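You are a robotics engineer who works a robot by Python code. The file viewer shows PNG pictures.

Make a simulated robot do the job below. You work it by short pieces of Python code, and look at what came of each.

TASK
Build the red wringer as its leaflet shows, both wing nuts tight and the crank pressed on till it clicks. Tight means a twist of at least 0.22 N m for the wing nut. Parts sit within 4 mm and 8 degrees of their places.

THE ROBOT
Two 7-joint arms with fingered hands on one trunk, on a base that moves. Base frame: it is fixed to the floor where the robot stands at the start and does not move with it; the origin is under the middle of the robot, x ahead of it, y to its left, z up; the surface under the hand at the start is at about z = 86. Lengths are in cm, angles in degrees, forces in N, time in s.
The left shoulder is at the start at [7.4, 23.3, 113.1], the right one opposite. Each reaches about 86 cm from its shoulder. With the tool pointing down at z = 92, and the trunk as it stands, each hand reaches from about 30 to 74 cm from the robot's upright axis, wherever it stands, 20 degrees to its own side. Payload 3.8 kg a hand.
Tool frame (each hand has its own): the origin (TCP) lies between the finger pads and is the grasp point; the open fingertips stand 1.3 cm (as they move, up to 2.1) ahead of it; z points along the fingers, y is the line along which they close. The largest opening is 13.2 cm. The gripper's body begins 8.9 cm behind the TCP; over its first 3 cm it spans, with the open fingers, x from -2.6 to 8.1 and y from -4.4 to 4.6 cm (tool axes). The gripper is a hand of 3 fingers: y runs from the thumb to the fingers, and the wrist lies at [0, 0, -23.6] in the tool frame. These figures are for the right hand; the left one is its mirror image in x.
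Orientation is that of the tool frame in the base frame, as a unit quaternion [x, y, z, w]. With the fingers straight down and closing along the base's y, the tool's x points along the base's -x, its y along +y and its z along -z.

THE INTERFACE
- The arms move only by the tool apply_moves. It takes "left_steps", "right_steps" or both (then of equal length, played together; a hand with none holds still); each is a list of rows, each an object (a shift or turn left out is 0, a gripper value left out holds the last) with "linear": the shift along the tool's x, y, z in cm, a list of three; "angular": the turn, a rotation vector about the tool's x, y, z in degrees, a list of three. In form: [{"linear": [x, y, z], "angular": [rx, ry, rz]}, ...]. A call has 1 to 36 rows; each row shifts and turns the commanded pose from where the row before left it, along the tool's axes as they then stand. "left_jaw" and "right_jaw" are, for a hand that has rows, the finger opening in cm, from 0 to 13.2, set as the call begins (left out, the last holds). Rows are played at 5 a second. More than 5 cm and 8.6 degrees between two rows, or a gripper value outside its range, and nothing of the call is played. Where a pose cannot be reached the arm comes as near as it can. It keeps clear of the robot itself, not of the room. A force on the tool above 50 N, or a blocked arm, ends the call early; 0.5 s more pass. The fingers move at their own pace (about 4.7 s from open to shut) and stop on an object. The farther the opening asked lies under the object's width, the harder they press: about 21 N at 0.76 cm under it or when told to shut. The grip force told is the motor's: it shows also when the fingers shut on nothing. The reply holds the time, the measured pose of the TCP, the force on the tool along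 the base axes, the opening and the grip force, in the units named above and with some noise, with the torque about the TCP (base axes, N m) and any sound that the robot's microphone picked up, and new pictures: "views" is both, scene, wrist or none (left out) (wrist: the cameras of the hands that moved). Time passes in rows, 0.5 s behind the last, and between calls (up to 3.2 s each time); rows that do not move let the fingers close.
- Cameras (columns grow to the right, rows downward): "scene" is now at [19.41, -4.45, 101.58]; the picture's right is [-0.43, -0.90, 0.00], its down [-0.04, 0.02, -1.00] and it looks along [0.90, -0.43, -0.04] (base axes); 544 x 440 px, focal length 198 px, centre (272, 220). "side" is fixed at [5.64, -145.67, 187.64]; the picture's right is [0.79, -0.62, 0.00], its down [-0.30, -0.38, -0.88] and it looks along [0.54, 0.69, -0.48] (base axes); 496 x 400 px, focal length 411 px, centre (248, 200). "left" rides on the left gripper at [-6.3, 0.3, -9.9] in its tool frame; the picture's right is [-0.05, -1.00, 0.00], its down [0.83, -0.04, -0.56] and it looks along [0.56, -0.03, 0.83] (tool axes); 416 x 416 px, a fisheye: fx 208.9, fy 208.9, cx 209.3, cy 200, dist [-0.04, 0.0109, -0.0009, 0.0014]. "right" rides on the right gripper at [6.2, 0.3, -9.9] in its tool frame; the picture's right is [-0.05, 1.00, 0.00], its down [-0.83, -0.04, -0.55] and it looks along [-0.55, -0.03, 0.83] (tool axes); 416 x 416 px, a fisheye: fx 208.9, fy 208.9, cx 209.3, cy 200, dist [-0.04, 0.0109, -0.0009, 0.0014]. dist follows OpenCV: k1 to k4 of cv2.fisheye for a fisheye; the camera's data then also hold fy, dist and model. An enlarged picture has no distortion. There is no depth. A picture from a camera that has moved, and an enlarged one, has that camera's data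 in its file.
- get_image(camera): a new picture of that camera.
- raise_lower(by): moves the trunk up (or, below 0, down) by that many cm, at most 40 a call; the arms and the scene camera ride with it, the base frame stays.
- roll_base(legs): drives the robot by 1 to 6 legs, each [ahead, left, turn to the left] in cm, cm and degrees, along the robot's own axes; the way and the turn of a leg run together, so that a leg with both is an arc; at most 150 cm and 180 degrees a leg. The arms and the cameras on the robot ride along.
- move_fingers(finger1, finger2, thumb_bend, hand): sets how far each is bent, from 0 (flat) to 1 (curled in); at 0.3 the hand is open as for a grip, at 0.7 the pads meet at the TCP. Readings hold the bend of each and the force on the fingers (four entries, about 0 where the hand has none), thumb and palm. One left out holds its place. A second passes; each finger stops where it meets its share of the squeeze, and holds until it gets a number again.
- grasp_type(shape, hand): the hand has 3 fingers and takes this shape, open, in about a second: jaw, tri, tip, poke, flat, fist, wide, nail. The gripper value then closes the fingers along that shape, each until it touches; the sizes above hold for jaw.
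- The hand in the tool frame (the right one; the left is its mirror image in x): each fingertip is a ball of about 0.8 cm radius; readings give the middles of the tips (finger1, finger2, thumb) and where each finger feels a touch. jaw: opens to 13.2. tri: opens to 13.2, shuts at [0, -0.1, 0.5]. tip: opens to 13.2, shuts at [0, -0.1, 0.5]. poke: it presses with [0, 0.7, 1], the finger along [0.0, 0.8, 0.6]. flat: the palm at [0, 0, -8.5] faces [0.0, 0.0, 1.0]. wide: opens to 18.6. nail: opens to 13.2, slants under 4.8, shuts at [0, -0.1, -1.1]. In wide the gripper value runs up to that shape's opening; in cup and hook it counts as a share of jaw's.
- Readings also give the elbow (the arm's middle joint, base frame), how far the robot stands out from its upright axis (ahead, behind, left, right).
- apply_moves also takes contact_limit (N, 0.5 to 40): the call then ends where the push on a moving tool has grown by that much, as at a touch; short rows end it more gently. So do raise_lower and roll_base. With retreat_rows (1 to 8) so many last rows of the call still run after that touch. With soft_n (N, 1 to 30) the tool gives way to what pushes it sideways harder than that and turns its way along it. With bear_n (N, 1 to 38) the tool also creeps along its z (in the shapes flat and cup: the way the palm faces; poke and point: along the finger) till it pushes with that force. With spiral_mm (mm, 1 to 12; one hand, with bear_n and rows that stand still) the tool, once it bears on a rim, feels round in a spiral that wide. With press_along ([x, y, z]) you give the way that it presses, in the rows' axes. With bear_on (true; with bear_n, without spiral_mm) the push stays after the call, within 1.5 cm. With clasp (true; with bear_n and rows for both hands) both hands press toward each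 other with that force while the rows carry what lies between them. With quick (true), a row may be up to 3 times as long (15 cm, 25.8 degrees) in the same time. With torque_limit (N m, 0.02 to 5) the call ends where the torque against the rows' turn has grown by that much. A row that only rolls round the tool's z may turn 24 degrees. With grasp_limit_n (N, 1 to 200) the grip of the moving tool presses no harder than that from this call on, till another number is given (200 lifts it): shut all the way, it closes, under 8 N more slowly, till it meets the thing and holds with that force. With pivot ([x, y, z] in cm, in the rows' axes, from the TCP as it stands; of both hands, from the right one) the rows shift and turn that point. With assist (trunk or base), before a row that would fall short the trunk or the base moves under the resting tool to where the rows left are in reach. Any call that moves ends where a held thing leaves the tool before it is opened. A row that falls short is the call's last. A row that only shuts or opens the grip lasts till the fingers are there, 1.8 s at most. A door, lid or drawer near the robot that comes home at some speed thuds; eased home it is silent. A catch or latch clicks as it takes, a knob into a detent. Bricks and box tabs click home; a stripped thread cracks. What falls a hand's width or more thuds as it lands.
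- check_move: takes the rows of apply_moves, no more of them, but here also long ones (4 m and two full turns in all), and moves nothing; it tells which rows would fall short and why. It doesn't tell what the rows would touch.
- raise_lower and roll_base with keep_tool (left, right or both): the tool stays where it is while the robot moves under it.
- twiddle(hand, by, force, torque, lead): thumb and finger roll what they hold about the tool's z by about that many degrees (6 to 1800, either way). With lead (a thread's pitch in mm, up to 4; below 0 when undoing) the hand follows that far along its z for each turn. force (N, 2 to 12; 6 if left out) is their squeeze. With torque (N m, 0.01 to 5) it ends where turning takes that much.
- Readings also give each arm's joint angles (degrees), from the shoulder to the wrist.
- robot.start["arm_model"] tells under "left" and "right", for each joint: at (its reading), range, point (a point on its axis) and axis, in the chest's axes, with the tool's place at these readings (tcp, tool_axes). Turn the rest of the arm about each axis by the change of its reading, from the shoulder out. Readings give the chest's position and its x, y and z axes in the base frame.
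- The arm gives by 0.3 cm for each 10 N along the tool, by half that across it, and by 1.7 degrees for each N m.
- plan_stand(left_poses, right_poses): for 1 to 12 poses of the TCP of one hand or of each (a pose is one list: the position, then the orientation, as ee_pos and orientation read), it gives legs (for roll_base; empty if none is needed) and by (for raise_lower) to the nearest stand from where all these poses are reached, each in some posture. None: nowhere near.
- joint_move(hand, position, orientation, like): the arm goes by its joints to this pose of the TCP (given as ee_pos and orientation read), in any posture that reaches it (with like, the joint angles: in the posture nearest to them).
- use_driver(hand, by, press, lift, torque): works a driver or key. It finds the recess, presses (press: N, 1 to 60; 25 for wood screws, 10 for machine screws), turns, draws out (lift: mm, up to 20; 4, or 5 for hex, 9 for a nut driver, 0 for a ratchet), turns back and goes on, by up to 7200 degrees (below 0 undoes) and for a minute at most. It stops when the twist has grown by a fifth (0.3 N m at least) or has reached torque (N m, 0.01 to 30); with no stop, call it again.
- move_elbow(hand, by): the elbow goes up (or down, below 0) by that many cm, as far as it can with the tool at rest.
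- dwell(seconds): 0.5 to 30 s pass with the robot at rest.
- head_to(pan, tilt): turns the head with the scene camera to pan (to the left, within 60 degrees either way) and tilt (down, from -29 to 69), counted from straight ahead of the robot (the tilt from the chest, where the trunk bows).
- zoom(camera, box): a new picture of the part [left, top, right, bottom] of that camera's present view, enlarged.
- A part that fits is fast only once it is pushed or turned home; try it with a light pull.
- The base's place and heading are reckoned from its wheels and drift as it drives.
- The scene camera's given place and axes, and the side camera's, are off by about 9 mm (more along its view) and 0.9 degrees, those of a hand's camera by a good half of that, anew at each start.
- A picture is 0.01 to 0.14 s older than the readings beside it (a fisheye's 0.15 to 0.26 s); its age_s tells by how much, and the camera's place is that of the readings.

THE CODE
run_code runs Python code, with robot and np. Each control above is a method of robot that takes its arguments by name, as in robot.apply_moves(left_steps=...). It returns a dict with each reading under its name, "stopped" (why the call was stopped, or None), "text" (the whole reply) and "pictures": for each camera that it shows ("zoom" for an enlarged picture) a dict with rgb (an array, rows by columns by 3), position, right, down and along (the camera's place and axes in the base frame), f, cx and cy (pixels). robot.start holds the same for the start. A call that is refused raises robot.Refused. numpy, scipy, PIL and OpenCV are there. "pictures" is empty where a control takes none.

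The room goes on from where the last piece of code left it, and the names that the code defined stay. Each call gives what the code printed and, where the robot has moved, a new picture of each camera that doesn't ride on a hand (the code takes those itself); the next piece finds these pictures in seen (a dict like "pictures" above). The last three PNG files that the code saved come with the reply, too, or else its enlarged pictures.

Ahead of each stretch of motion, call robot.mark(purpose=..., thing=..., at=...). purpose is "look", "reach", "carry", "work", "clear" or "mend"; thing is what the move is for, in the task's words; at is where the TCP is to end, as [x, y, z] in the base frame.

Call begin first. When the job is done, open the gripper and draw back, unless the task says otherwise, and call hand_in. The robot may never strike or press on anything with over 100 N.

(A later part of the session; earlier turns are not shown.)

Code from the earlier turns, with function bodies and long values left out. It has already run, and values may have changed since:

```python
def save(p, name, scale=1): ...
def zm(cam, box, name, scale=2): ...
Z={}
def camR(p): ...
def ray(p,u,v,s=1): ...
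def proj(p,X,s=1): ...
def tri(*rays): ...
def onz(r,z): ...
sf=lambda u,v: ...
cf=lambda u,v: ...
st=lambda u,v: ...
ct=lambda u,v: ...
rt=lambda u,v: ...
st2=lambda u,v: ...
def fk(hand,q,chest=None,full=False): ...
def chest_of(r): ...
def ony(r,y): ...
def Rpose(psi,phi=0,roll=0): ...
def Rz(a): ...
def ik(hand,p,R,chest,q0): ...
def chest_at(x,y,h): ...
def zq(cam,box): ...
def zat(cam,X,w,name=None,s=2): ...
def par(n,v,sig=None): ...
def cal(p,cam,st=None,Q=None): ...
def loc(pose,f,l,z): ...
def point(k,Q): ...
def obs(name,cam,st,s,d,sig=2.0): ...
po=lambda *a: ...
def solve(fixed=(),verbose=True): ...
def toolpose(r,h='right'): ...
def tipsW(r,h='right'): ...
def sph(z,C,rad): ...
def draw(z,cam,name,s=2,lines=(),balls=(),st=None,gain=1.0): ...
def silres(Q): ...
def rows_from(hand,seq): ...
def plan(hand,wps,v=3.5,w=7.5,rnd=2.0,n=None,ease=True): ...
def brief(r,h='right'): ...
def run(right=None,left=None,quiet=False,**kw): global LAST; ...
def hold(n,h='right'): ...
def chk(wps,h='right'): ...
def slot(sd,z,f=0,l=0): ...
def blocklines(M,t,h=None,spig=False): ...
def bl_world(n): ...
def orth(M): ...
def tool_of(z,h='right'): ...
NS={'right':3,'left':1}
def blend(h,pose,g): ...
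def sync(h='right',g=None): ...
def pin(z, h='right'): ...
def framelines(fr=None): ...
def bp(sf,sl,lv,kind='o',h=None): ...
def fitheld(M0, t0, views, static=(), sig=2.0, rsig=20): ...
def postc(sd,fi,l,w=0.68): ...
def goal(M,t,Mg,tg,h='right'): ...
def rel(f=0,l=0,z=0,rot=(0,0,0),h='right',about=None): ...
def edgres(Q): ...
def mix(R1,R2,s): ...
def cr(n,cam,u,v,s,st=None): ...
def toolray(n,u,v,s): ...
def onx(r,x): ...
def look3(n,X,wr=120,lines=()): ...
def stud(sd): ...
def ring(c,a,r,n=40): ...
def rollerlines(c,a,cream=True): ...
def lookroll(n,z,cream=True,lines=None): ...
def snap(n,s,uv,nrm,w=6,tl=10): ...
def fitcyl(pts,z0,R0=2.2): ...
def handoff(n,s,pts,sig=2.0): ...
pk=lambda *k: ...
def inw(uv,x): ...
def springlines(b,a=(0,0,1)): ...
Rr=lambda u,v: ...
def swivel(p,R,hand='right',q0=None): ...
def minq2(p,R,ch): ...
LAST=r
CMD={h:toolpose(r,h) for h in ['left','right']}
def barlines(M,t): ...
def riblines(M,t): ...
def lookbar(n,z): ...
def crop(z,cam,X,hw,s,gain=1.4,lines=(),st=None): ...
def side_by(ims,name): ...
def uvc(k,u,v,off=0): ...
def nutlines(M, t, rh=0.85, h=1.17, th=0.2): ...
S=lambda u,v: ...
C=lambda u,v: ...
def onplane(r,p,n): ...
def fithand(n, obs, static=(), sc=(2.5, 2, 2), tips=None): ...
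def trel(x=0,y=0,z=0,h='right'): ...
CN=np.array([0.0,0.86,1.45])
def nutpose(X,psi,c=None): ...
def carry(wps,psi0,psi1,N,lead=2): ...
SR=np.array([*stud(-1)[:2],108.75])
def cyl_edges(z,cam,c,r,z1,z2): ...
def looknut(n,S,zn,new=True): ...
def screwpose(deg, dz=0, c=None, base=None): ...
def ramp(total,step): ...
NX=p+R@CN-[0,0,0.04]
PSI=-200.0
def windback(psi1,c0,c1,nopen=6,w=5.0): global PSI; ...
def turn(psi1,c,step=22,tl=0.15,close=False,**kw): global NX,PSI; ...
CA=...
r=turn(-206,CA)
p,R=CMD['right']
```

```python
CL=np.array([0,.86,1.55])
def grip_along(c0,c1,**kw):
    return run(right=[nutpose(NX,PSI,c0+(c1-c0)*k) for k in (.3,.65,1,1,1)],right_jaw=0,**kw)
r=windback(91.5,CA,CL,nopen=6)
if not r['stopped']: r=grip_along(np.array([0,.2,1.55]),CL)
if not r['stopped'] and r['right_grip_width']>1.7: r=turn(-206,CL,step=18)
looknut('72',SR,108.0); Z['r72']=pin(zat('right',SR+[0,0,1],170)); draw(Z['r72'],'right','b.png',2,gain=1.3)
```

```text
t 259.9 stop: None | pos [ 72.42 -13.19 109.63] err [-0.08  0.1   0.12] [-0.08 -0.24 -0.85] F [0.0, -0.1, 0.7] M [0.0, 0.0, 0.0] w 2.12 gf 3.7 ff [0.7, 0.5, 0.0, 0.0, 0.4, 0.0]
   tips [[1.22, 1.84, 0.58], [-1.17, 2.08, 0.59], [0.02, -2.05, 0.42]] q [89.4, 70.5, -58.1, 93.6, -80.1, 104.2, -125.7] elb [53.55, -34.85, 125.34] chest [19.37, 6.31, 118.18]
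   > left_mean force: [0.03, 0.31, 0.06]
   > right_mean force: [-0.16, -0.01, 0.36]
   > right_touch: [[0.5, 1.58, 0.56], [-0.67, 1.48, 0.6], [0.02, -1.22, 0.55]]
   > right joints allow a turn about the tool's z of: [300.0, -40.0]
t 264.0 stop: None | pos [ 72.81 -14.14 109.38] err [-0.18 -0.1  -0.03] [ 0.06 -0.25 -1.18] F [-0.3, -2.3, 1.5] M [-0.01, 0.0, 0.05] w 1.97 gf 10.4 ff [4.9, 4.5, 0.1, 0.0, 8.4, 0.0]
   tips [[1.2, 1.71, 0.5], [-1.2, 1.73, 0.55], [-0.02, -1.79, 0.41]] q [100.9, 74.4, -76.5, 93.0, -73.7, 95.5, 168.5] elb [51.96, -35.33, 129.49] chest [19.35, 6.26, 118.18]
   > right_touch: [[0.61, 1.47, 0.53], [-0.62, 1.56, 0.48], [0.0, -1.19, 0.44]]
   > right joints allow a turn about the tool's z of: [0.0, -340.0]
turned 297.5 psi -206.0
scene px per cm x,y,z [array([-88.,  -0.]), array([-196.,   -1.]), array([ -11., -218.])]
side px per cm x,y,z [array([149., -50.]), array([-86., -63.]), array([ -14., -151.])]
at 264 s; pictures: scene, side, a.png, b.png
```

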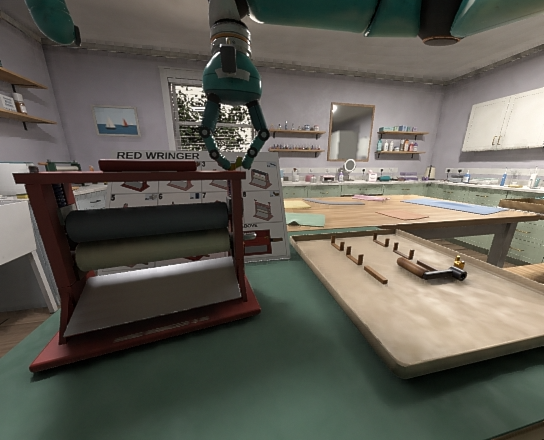

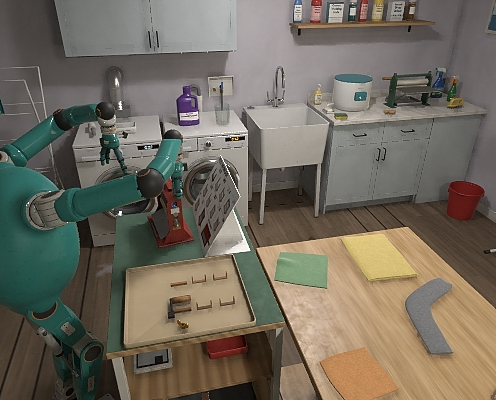

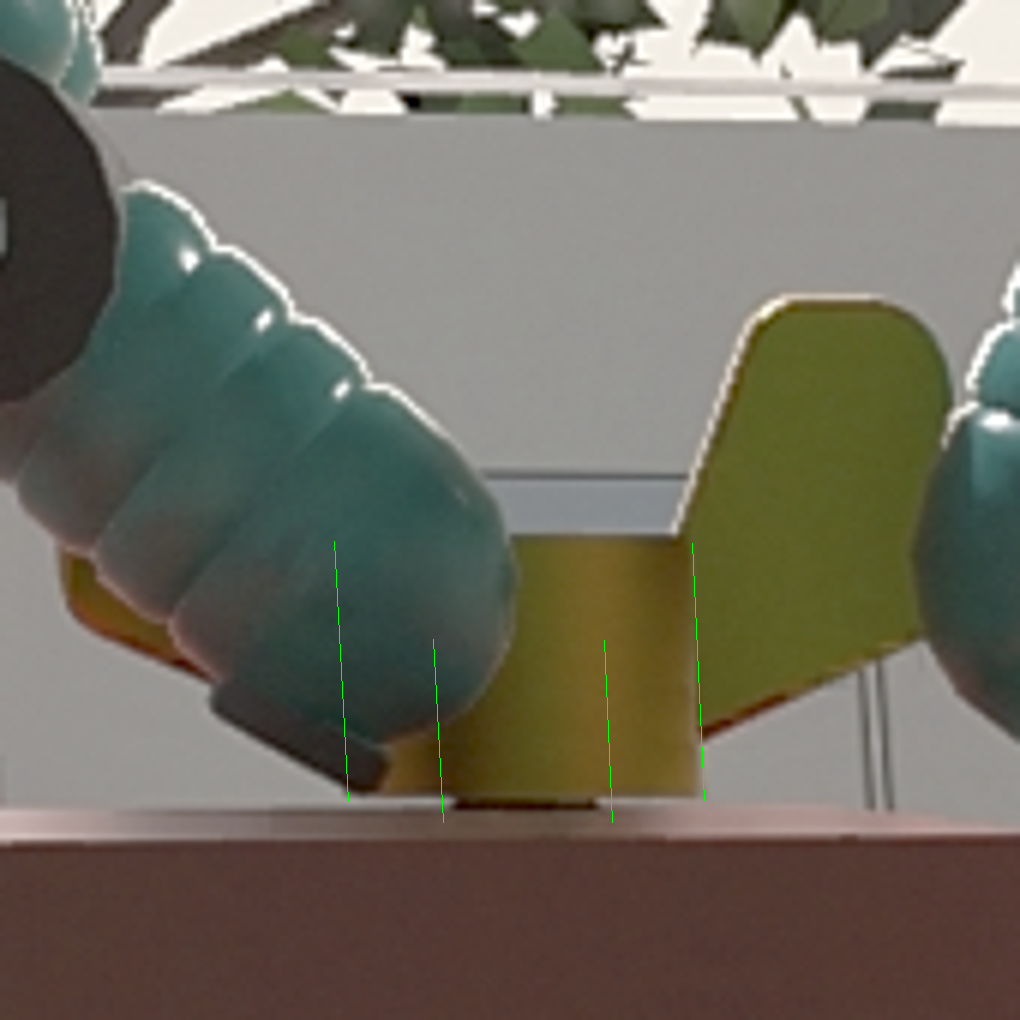

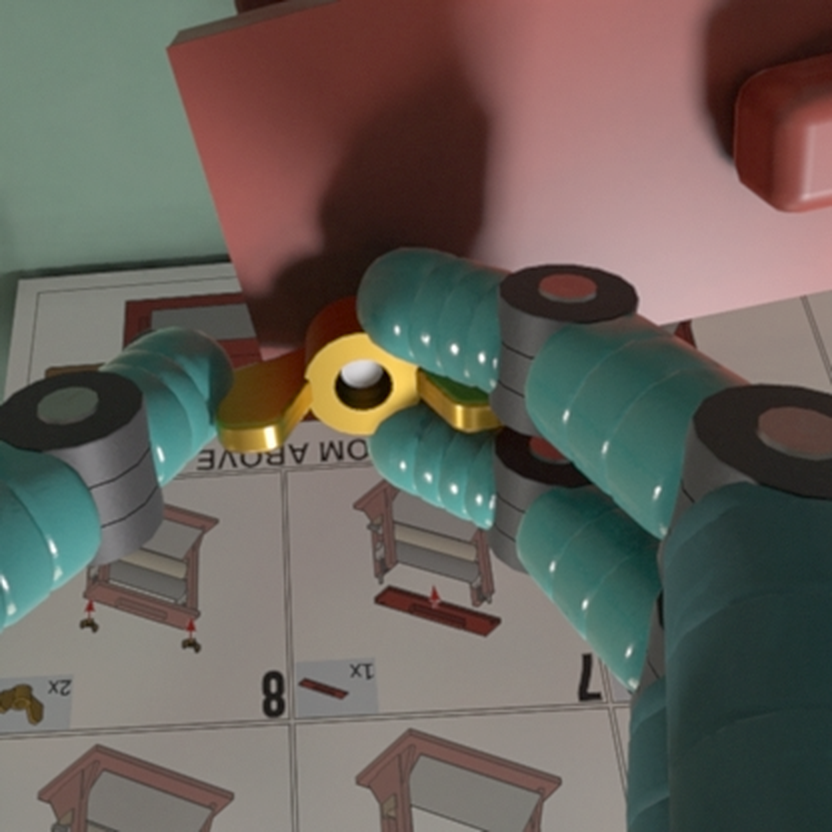

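```python
import re
def turnA(A,c,tl,**kw):
    global PSI,NX
    A=np.array(A,float); s_=[nutpose(NX-[0,0,a/360*.125],PSI-a,c) for a in A]
    r=run(right=s_,quick=bool(np.abs(np.diff(np.r_[0,A])).max()>8.5),torque_limit=tl,**kw)
    if r['stopped']:
        k=int(re.search(r'row (\d+)',r['stopped']).group(1))-1 if 'row' in r['stopped'] else len(A)-1; k=max(0,min(k,len(A)-1))
        R=toolpose(r)[1]; m=np.degrees(np.arctan2(R[1,0],R[0,0]))+1.0; a=A[k]+((PSI-A[k]-m+180)%360-180)
    else: a=A[-1]
    PSI-=a; NX=NX-[0,0,a/360*.125]; CMD['right']=nutpose(NX,PSI,c); print('turned',a,'psi',PSI); return r
NX=NX+[-0.02,-0.04,0]; CA=np.array([0,.2,1.63])
r=windback(67,CL,CA,nopen=6)
if not r['stopped']: r=run(right=hold(1),right_jaw=0,grasp_limit_n=200)
if not r['stopped']: r=turnA(np.cumsum([9,18,18,18,18,16,14,12,10]+[8]*17+[4]),CA,0.15)
looknut('73',SR,107.9); Z['r73']=pin(zat('right',SR+[0,0,1],170)); draw(Z['r73'],'right','b.png',2,gain=1.3)
```

```text
t 271.2 stop: None | pos [ 73.1  -13.18 109.44] err [-0.06  0.05 -0.05] [-0.13 -0.22 -1.08] F [-0.8, 0.2, -1.0] M [-0.04, -0.04, 0.06] w 0.88 gf 21.1 ff [8.9, 9.5, 0.1, 0.0, 17.7, 0.0]
   tips [[1.13, 1.16, 0.56], [-1.17, 1.08, 0.53], [0.02, -1.22, 0.27]] q [89.6, 69.7, -58.9, 91.9, -80.6, 104.1, -102.0] elb [53.64, -34.49, 125.55] chest [19.35, 6.3, 118.21]
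   > left_mean force: [0.02, 0.03, -0.08]
   > right_mean force: [0.23, 0.02, 0.18]
   > right_touch: [[0.85, 0.66, 0.46], [-1.03, 0.59, 0.53], [-0.01, -0.58, 0.27]]
   > right joints allow a turn about the tool's z of: [280.0, -70.0]
t 277.1 stop: None | pos [ 73.15 -13.36 109.28] err [-0.11  0.12 -0.11] [ 0.14  0.09 -0.49] F [-1.0, 0.2, 0.3] M [-0.02, 0.0, 0.16] w 0.77 gf 21.3 ff [6.3, 13.0, 0.1, 0.1, 17.5, 0.0]
   tips [[1.15, 0.76, 0.44], [-1.17, 1.31, 0.43], [-0.07, -1.14, 0.31]] q [100.1, 72.7, -75.7, 91.6, -74.0, 96.1, 167.9] elb [52.79, -34.97, 128.99] chest [19.36, 6.23, 118.25]
   > right_touch: [[0.69, 0.57, 0.4], [-1.25, 0.86, 0.46], [-0.08, -0.47, 0.29]]
   > right joints allow a turn about the tool's z of: [0.0, -340.0]
turned 273.0 psi -206.0
scene px per cm x,y,z [array([-88.,  -1.]), array([-196.,   -0.]), array([ -11., -217.])]
side px per cm x,y,z [array([149., -50.]), array([-86., -63.]), array([ -14., -151.])]
at 277 s; pictures: scene, side, a.png, b.png
```

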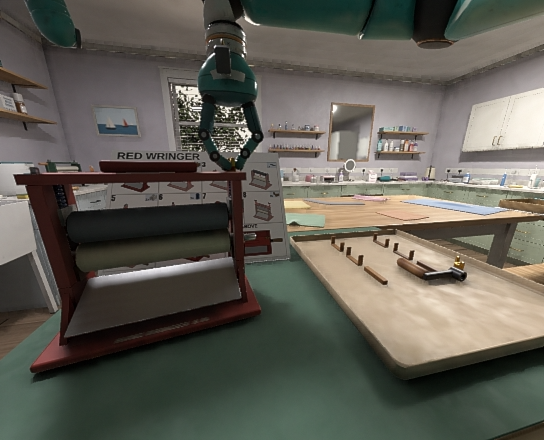

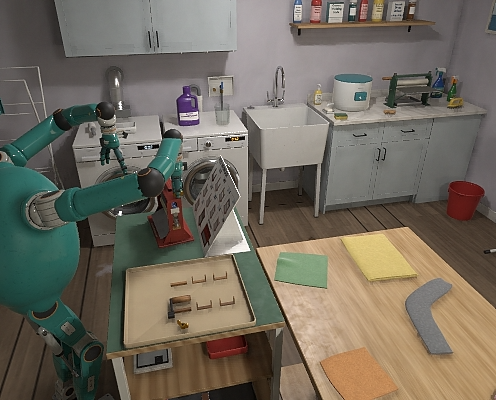

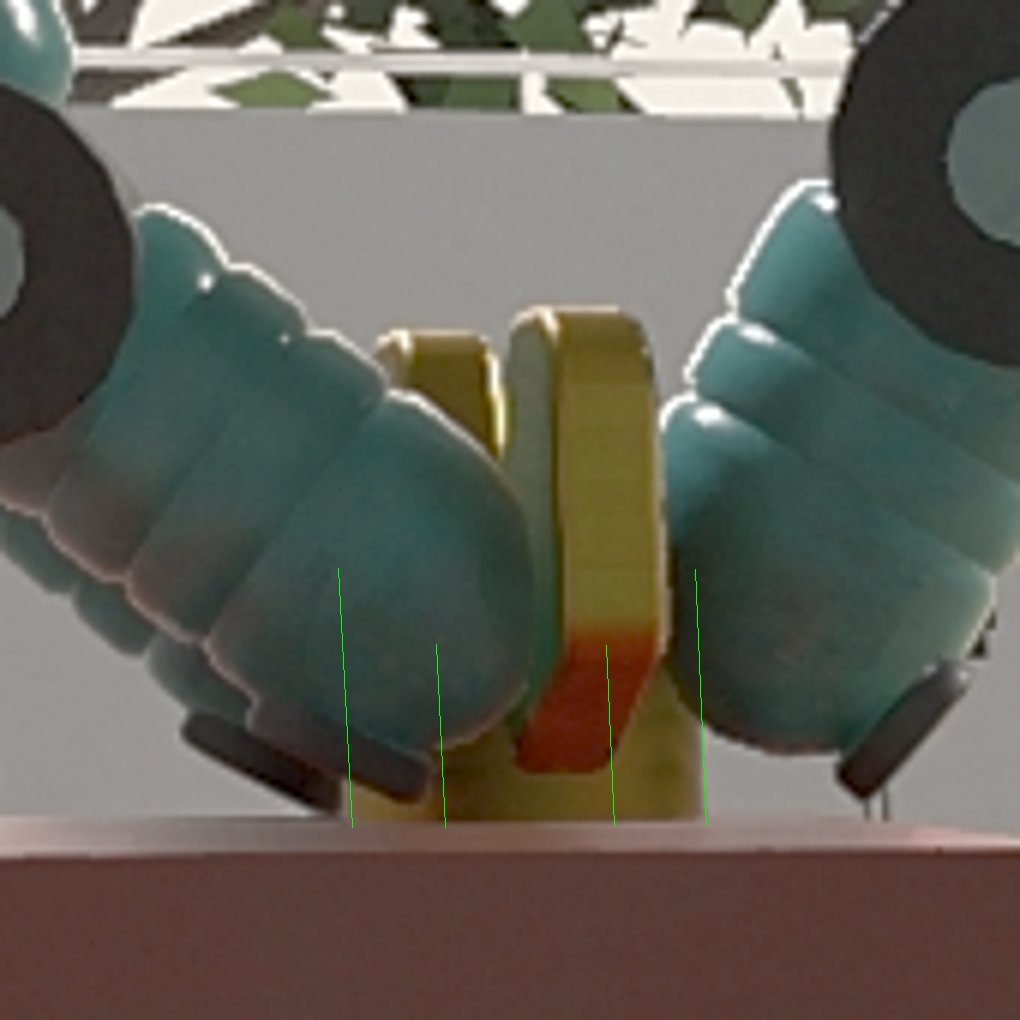

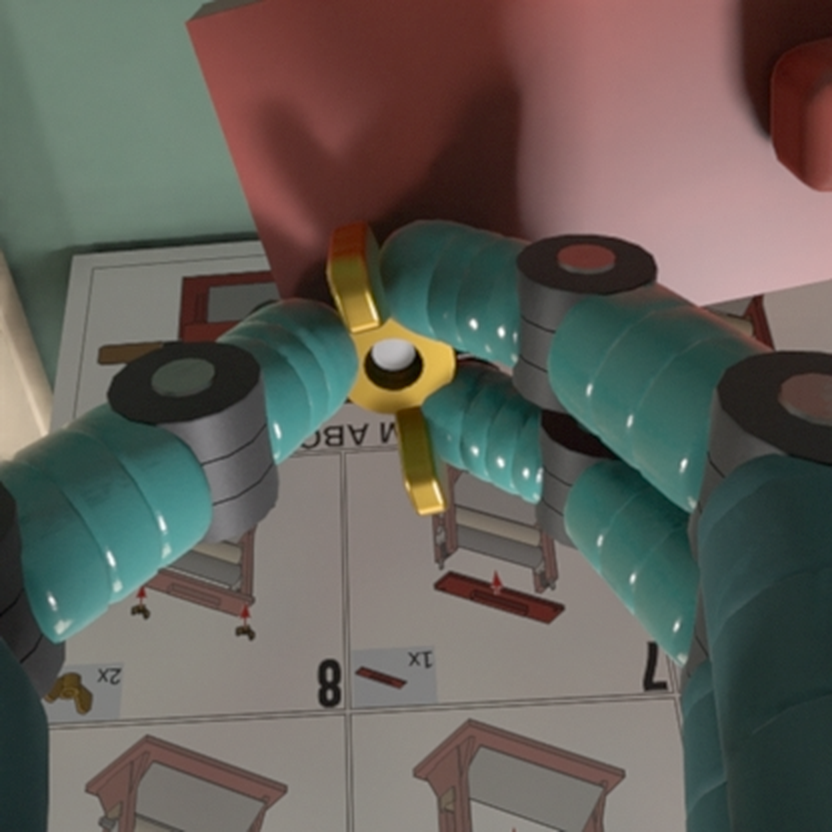

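```python
CL=np.array([0,.86,1.63])
r=windback(-98,CA,CL,nopen=7)
if not r['stopped']: r=run(right=[nutpose(NX,PSI,CA+(CL-CA)*k) for k in (.3,.65,1,1,1,1,1)],right_jaw=0)
if not r['stopped'] and r['right_grip_width']>1.6: r=turnA(np.cumsum([3]*34),CL,0.30)
def twist(r,c):
    p,R=CMD['right']; return (np.array(r['right_torque'])+np.cross(-(R@c)/100,r['right_force']))[2]
print('twist about the stud',twist(r,CL))
looknut('74',SR,107.9); Z['r74']=pin(zat('right',SR+[0,0,1],170)); draw(Z['r74'],'right','b.png',2,gain=1.3)
```

```text
t 283.1 stop: None | pos [ 74.16 -13.44 109.53] err [-0.03 -0.02  0.14] [ 0.01  0.16 -0.92] F [-0.8, 0.1, -0.5] M [0.01, 0.0, -0.05] w 2.19 gf 12.8 ff [1.3, 0.5, 0.1, 0.1, 0.1, 0.0]
   tips [[1.2, 1.59, 0.61], [-1.19, 1.87, 0.55], [-0.04, -2.25, 0.32]] q [96.2, 70.9, -68.7, 89.2, -77.0, 99.8, 59.9] elb [53.45, -34.4, 127.22] chest [19.54, 6.34, 118.19]
   > left_mean force: [-0.24, 0.39, 0.16]
   > right_mean force: [0.36, 0.34, 0.29]
   > right_touch: [[0.52, 1.36, 0.63], [-0.43, 2.2, -0.03], -]
   > right joints allow a turn about the tool's z of: [110.0, -230.0]
t 289.6 stop: stopped in row 19 (right hand): the torque grew by the amount asked; the commanded pose is now the measured one | pos [ 73.3  -13.77 110.07] err [0. 0. 0.] [0. 0. 0.] F [-2.9, 2.7, 4.1] M [0.19, 0.06, 0.12] w 0.38 gf 19.7 ff [0.0, 12.2, 0.0, 0.1, 0.0, 0.1]
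   tips [[1.21, -0.23, 0.12], [-1.16, 1.11, 0.53], [0.04, -0.52, 0.0]] q [98.5, 73.1, -71.8, 90.8, -74.3, 98.1, 113.4] elb [52.68, -34.73, 128.56] chest [19.45, 6.44, 118.28]
   > right_touch: [-, [-0.79, 0.94, 1.18], -]
   > right joints allow a turn about the tool's z of: [60.0, -280.0]
   > stopped in row 19 (right hand): the torque grew by the amount asked; the commanded pose is now the measured one
turned 53.59685458560031 psi -151.5968545856003
twist about the stud 0.10910733125808536
scene px per cm x,y,z [array([-88.,  -0.]), array([-195.,   -1.]), array([ -11., -217.])]
side px per cm x,y,z [array([149., -50.]), array([-86., -63.]), array([ -14., -151.])]
at 290 s; pictures: scene, side, a.png, b.png
```

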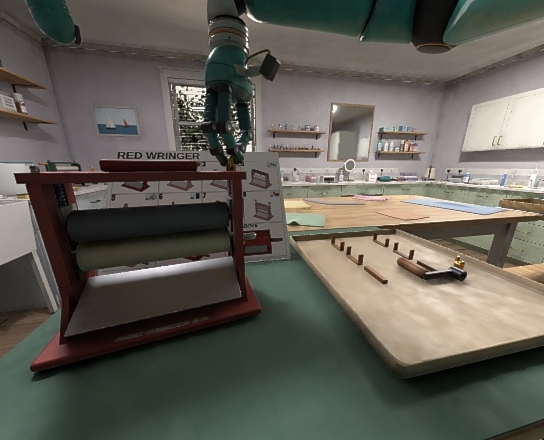

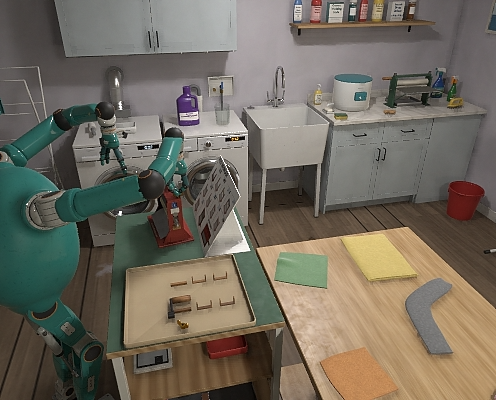

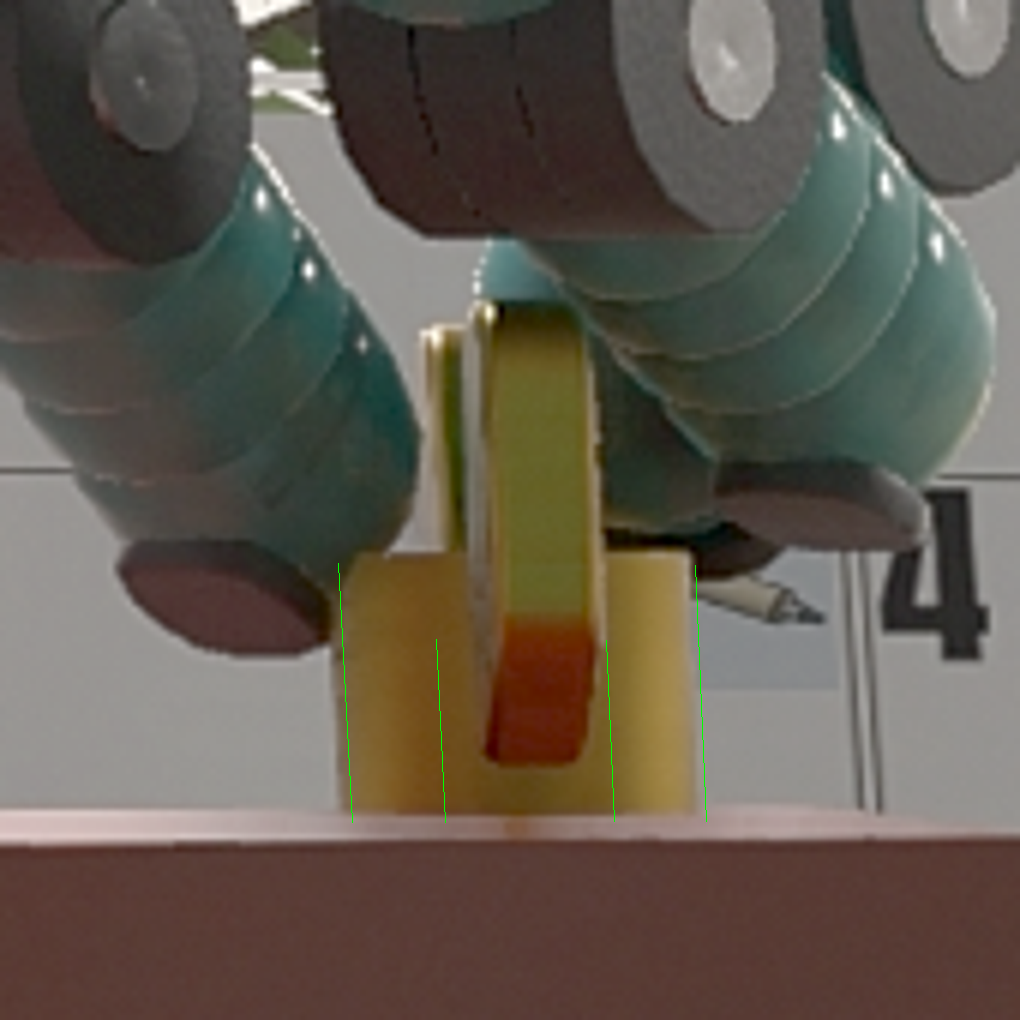

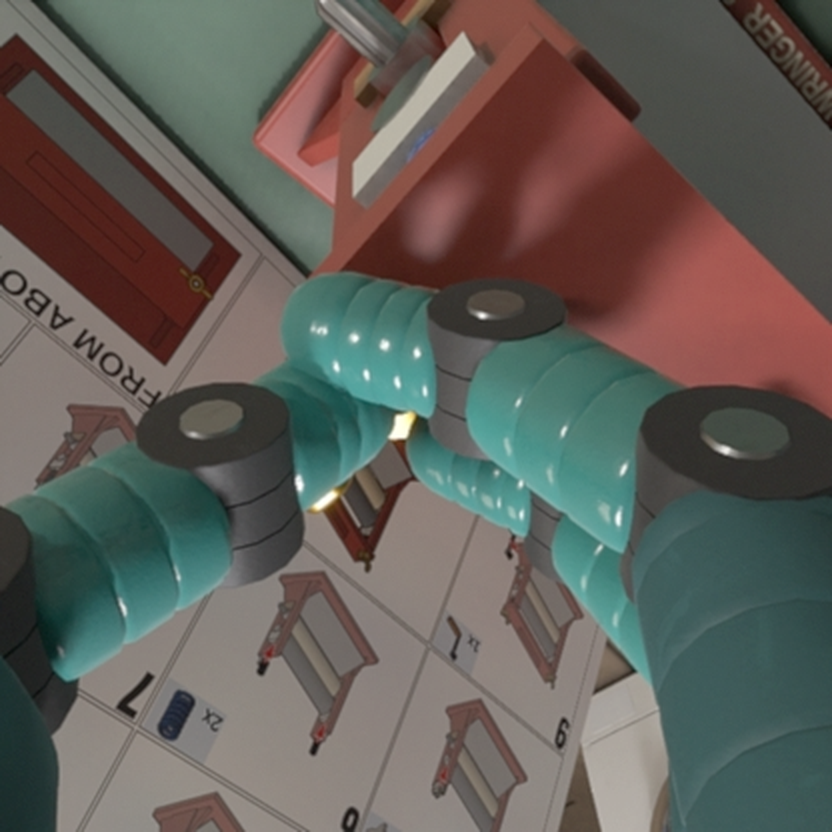

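```python
def resync(n=4,h='right'):
    L=[toolpose(LAST,h)]+[tool_of(robot.get_image(camera=h)['pictures'][h],h) for _ in range(n)]
    print('spread',np.std([p for p,_ in L],0)); CMD[h]=(np.mean([p for p,_ in L],0),orth(sum(R for _,R in L))); NS[h]=2; print('CMD',CMD[h][0])
resync(); NX=NX+[-.05,.03,.05]; print(NX)
CD=np.array([-.6,-.05,1.8]); PSI=-61.0
robot.mark(purpose='mend',thing='wing nut',at=list(nutpose(NX,PSI,CD)[0]))
p,R=CMD['right']
r=run(right=[(p+[0,0,.7],R),(p+[0,0,1.7],R)])
if not r['stopped']:
    up=nutpose(NX+[0,0,2.3],PSI,CD)
    s_=plan('right',[up],w=18,v=2)+[nutpose(NX+[0,0,z],PSI,CD) for z in (1.8,1.3,1.3,1.3)]
    r=run(right=s_,right_jaw=3.0,quick=True)
looknut('75',SR,107.9); Z['r75']=pin(zat('right',SR+[0,0,1],170)); draw(Z['r75'],'right','c.png',2,gain=1.3,lines=nutlines(Rz(-20.9),NX))
```

```text
spread [0.01 0.02 0.05]
CMD [ 73.31 -13.81 110.17]
[ 73.29 -13.27 107.8 ]
t 290.4 stop: stopped in row 2 (right hand): the held thing left the tool; the commanded pose is now the measured one | pos [ 73.46 -14.1  111.48] err [0. 0. 0.] [0. 0. 0.] F [0.1, -0.7, -0.6] M [0.0, -0.05, -0.01] w 0.01 gf 20.8 ff [0.1, 0.1, 0.0, 0.0, 0.1, 0.1]
   tips [[1.26, 0.01, 0.23], [-1.22, 0.13, 0.29], [0.01, -0.29, 0.05]] q [99.9, 72.8, -71.5, 89.4, -74.0, 100.1, 113.4] elb [52.6, -34.78, 129.34] chest [19.32, 6.25, 118.21]
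   > right joints allow a turn about the tool's z of: [60.0, -280.0]
   > stopped in row 2 (right hand): the held thing left the tool; the commanded pose is now the measured one
scene px per cm x,y,z [array([-88.,  -0.]), array([-196.,   -1.]), array([ -11., -218.])]
side px per cm x,y,z [array([149., -50.]), array([-86., -63.]), array([ -14., -151.])]
at 290 s; pictures: scene, side, a.png, b.png, c.png
```

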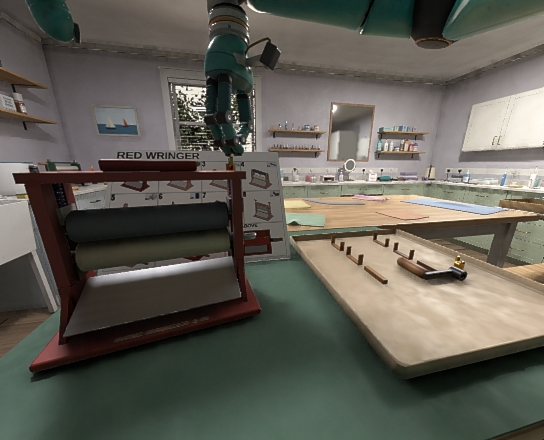

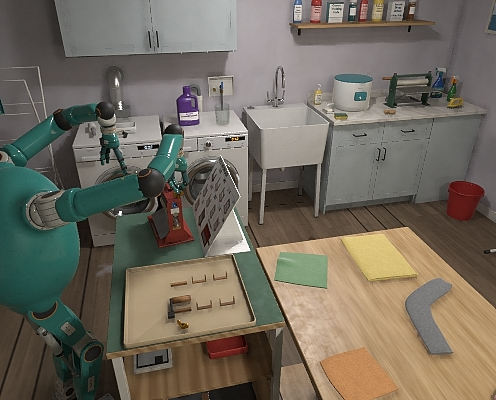

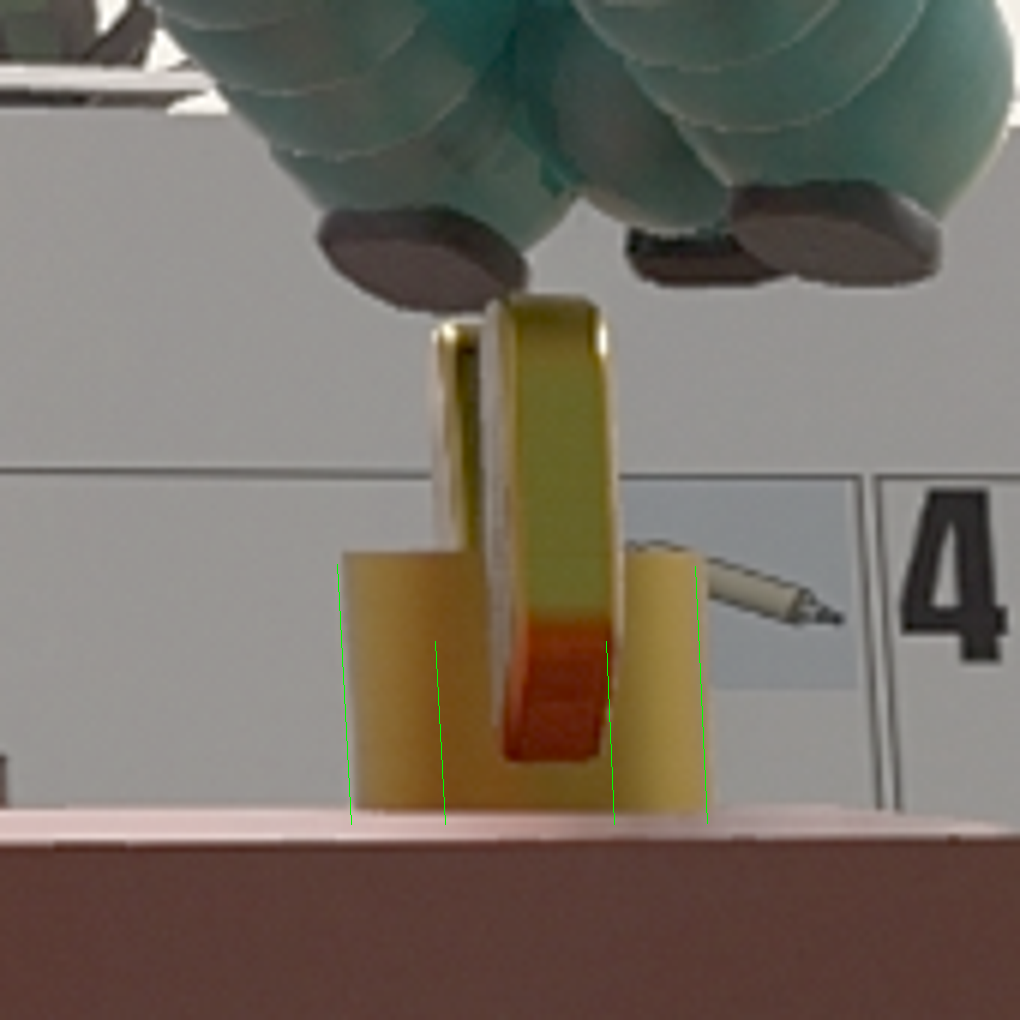

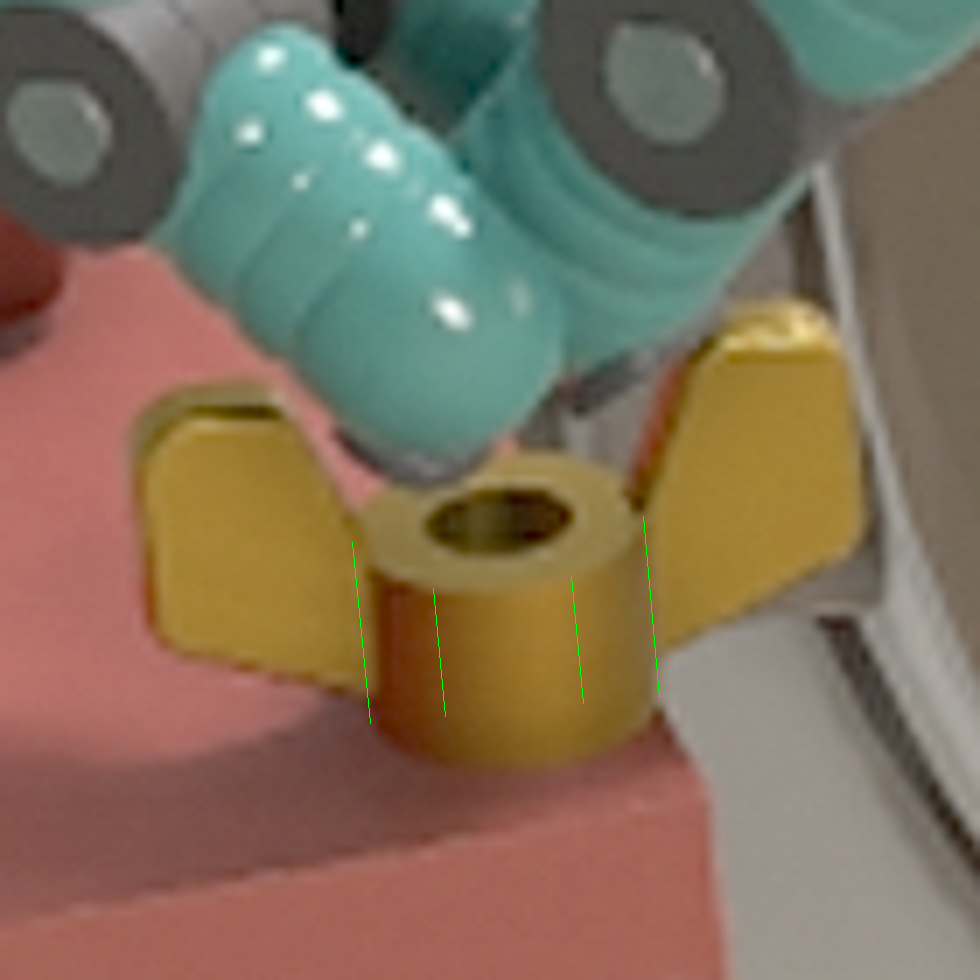

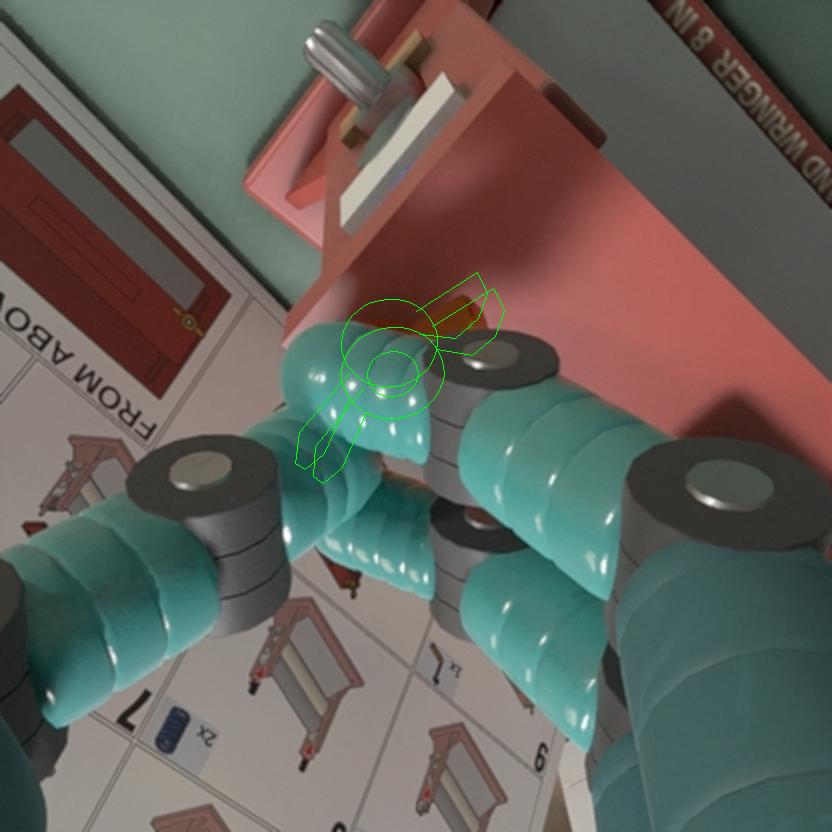

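```python
resync(); p,R=CMD['right']
NX=np.array([73.33,-13.30,107.82])
s_=[(p+[0,0,.5],R)]; CMD['right']=s_[0]
s_+=plan('right',[nutpose(NX+[0,0,2.4],PSI,CD)],w=18,v=2); CMD['right']=(p,R)
s_+=[nutpose(NX+[0,0,z],PSI,CD) for z in (1.8,1.2,1.2,1.2)]
r=run(right=s_,right_jaw=3.0,quick=True); sync()
look3('76',SR+[0,0,1.5],wr=150,lines=nutlines(Rz(-20.9),SR-[0,0,.85]))
```

```text
spread [0.04 0.03 0.01]
CMD [ 73.37 -14.16 111.46]
t 292.9 stop: None | pos [ 73.66 -13.8  110.83] err [0.08 0.05 0.01] [-0.14  0.22  0.07] F [0.2, 0.0, -0.2] M [0.01, -0.02, 0.02] w 3.03 gf 0.1 ff [0.1, 0.1, 0.0, 0.0, 0.1, 0.0]
   tips [[1.2, 2.27, 0.46], [-1.25, 2.21, 0.49], [0.03, -2.4, 0.42]] q [95.8, 71.3, -65.7, 89.6, -77.1, 102.5, 22.4] elb [53.38, -34.5, 127.38] chest [19.47, 6.22, 118.36]
   > left_mean force: [-0.13, -0.21, 0.2]
   > right_mean force: [-0.23, 0.29, 0.04]
   > right joints allow a turn about the tool's z of: [150.0, -190.0]
sync [ 73.59 -13.85 110.81] meas-cmd [ 0.03 -0.01 -0.02] [-0.11  0.13  0.08]
at 293 s; pictures: scene, side, a.png, b.png, c.png
```

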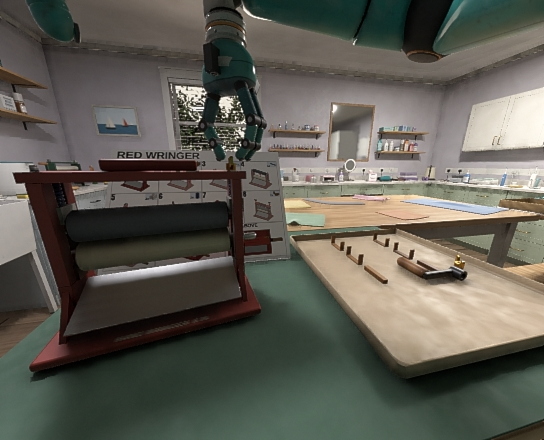

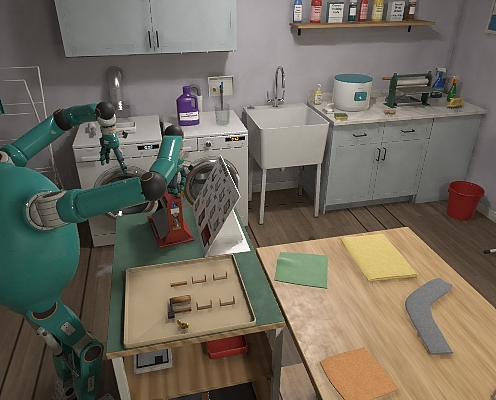

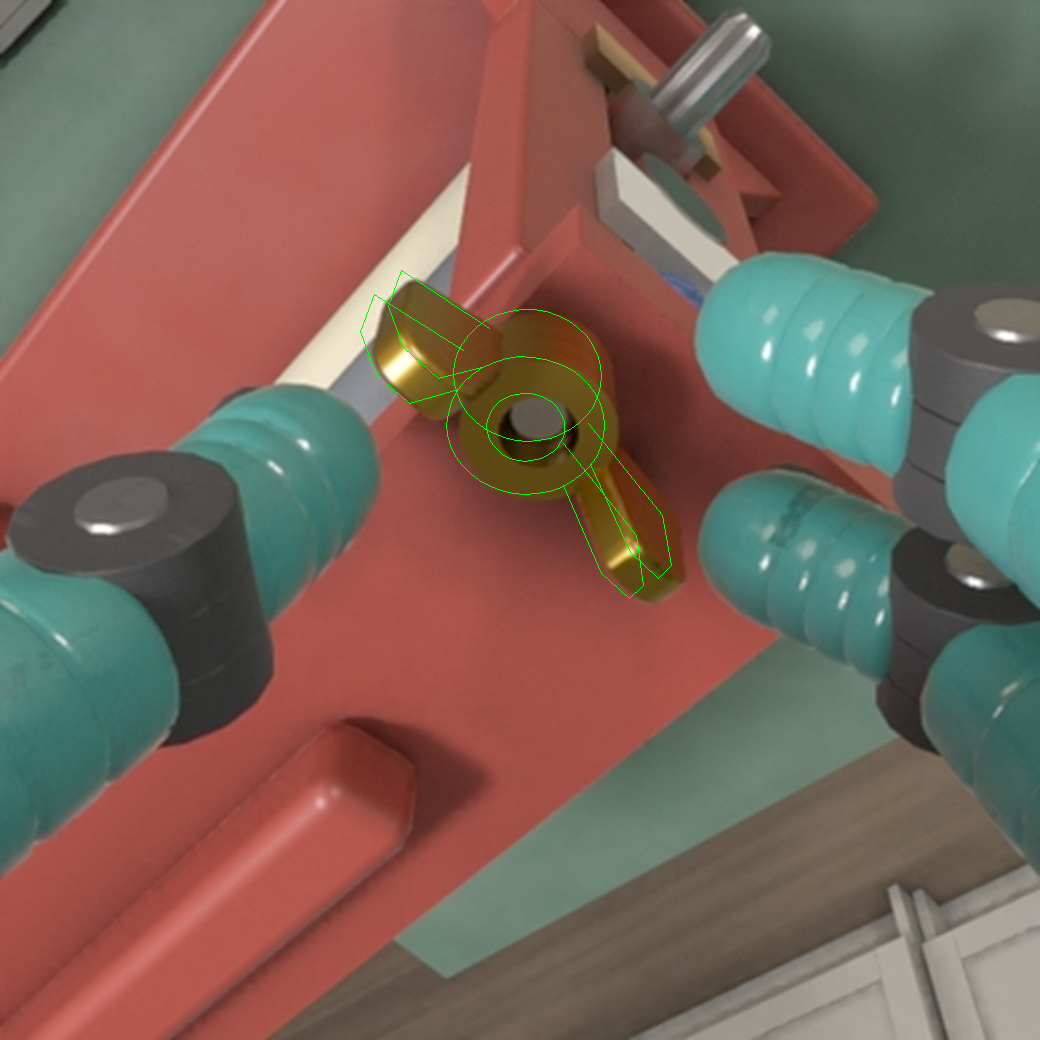

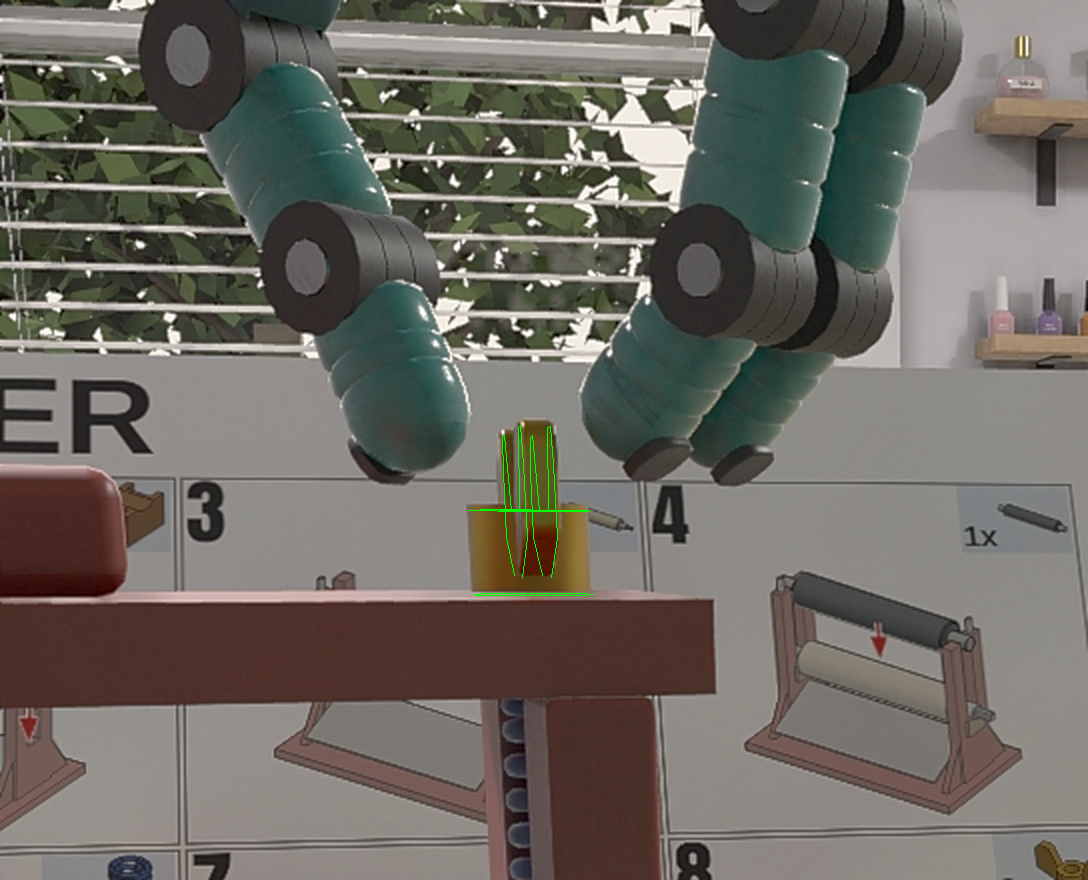

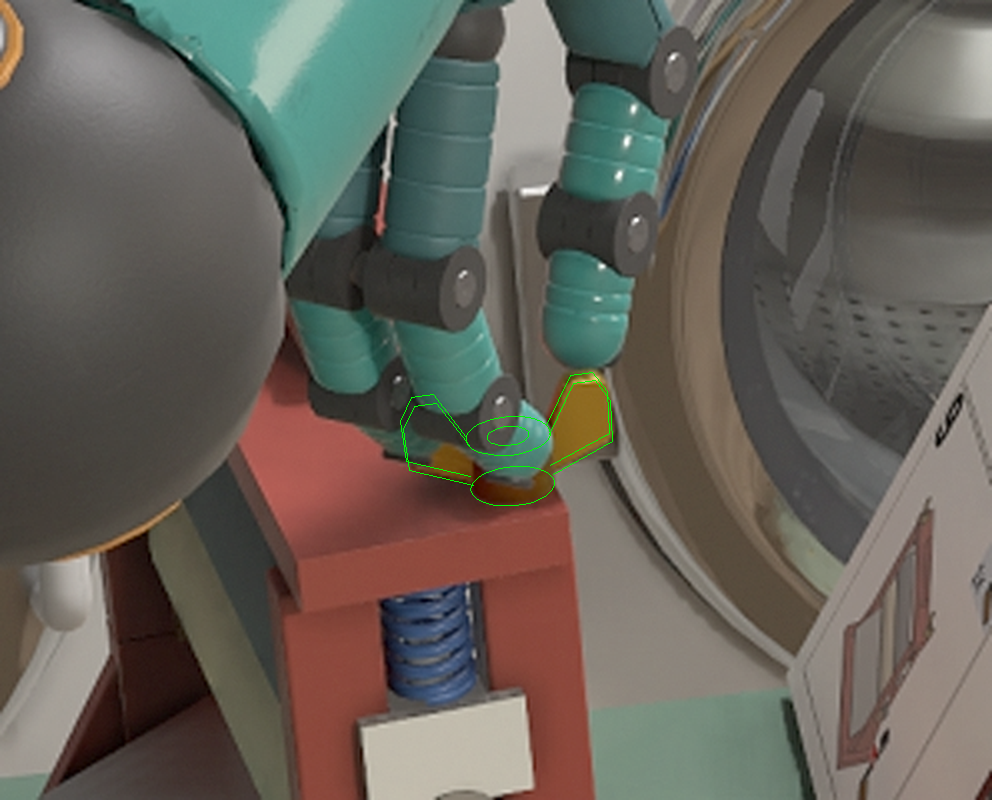

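```python
p,R=CMD['right']; NX=p+R@(CD+[0,.06,1.25])
robot.mark(purpose='work',thing='wing nut',at=list(nutpose(NX,PSI,CD)[0]))
r=run(right=[nutpose(NX+[0,0,z],PSI,CD) for z in (.5,0)],quiet=True)
r=run(right=hold(1),right_jaw=1.5); print('twist',twist(r,CD))
def lookw(n,S,yaw):
    Z['c'+n]=zat('scene',S+[0,0,.6],91); a,k=crop(Z['c'+n],'scene',S+[0,0,.6],100,4,gain=1.7,lines=nutlines(Rz(yaw),S-[0,0,.83])); a.save('a.png')
    Z['r'+n]=pin(zat('right',S+[0,0,1],170)); draw(Z['r'+n],'right','b.png',2,gain=1.3)
lookw('77',SR,-20.9)
```

```text
t 295.0 stop: None | pos [ 73.57 -13.83 109.55] err [ 0.04  0.05 -0.01] [0.02 0.26 0.23] F [1.4, 1.0, -0.5] M [0.0, -0.03, 0.09] w 1.67 gf 8.4 ff [0.0, 3.4, 0.1, 0.0, 5.2, 0.0]
   tips [[1.13, 0.98, 0.36], [-1.21, 1.68, 0.56], [0.09, -1.56, 0.44]] q [94.4, 71.4, -65.9, 90.6, -77.7, 101.1, 22.5] elb [53.06, -34.75, 127.2] chest [19.5, 6.24, 118.36]
   > left_mean force: [-0.03, 0.01, -0.18]
   > right_mean force: [0.73, 0.59, -0.2]
   > right_touch: [-, [-1.43, 1.32, 0.42], [0.55, -1.13, 0.37]]
   > right joints allow a turn about the tool's z of: [150.0, -190.0]
twist 0.10015772014205168
at 295 s; pictures: scene, side, a.png, b.png
```

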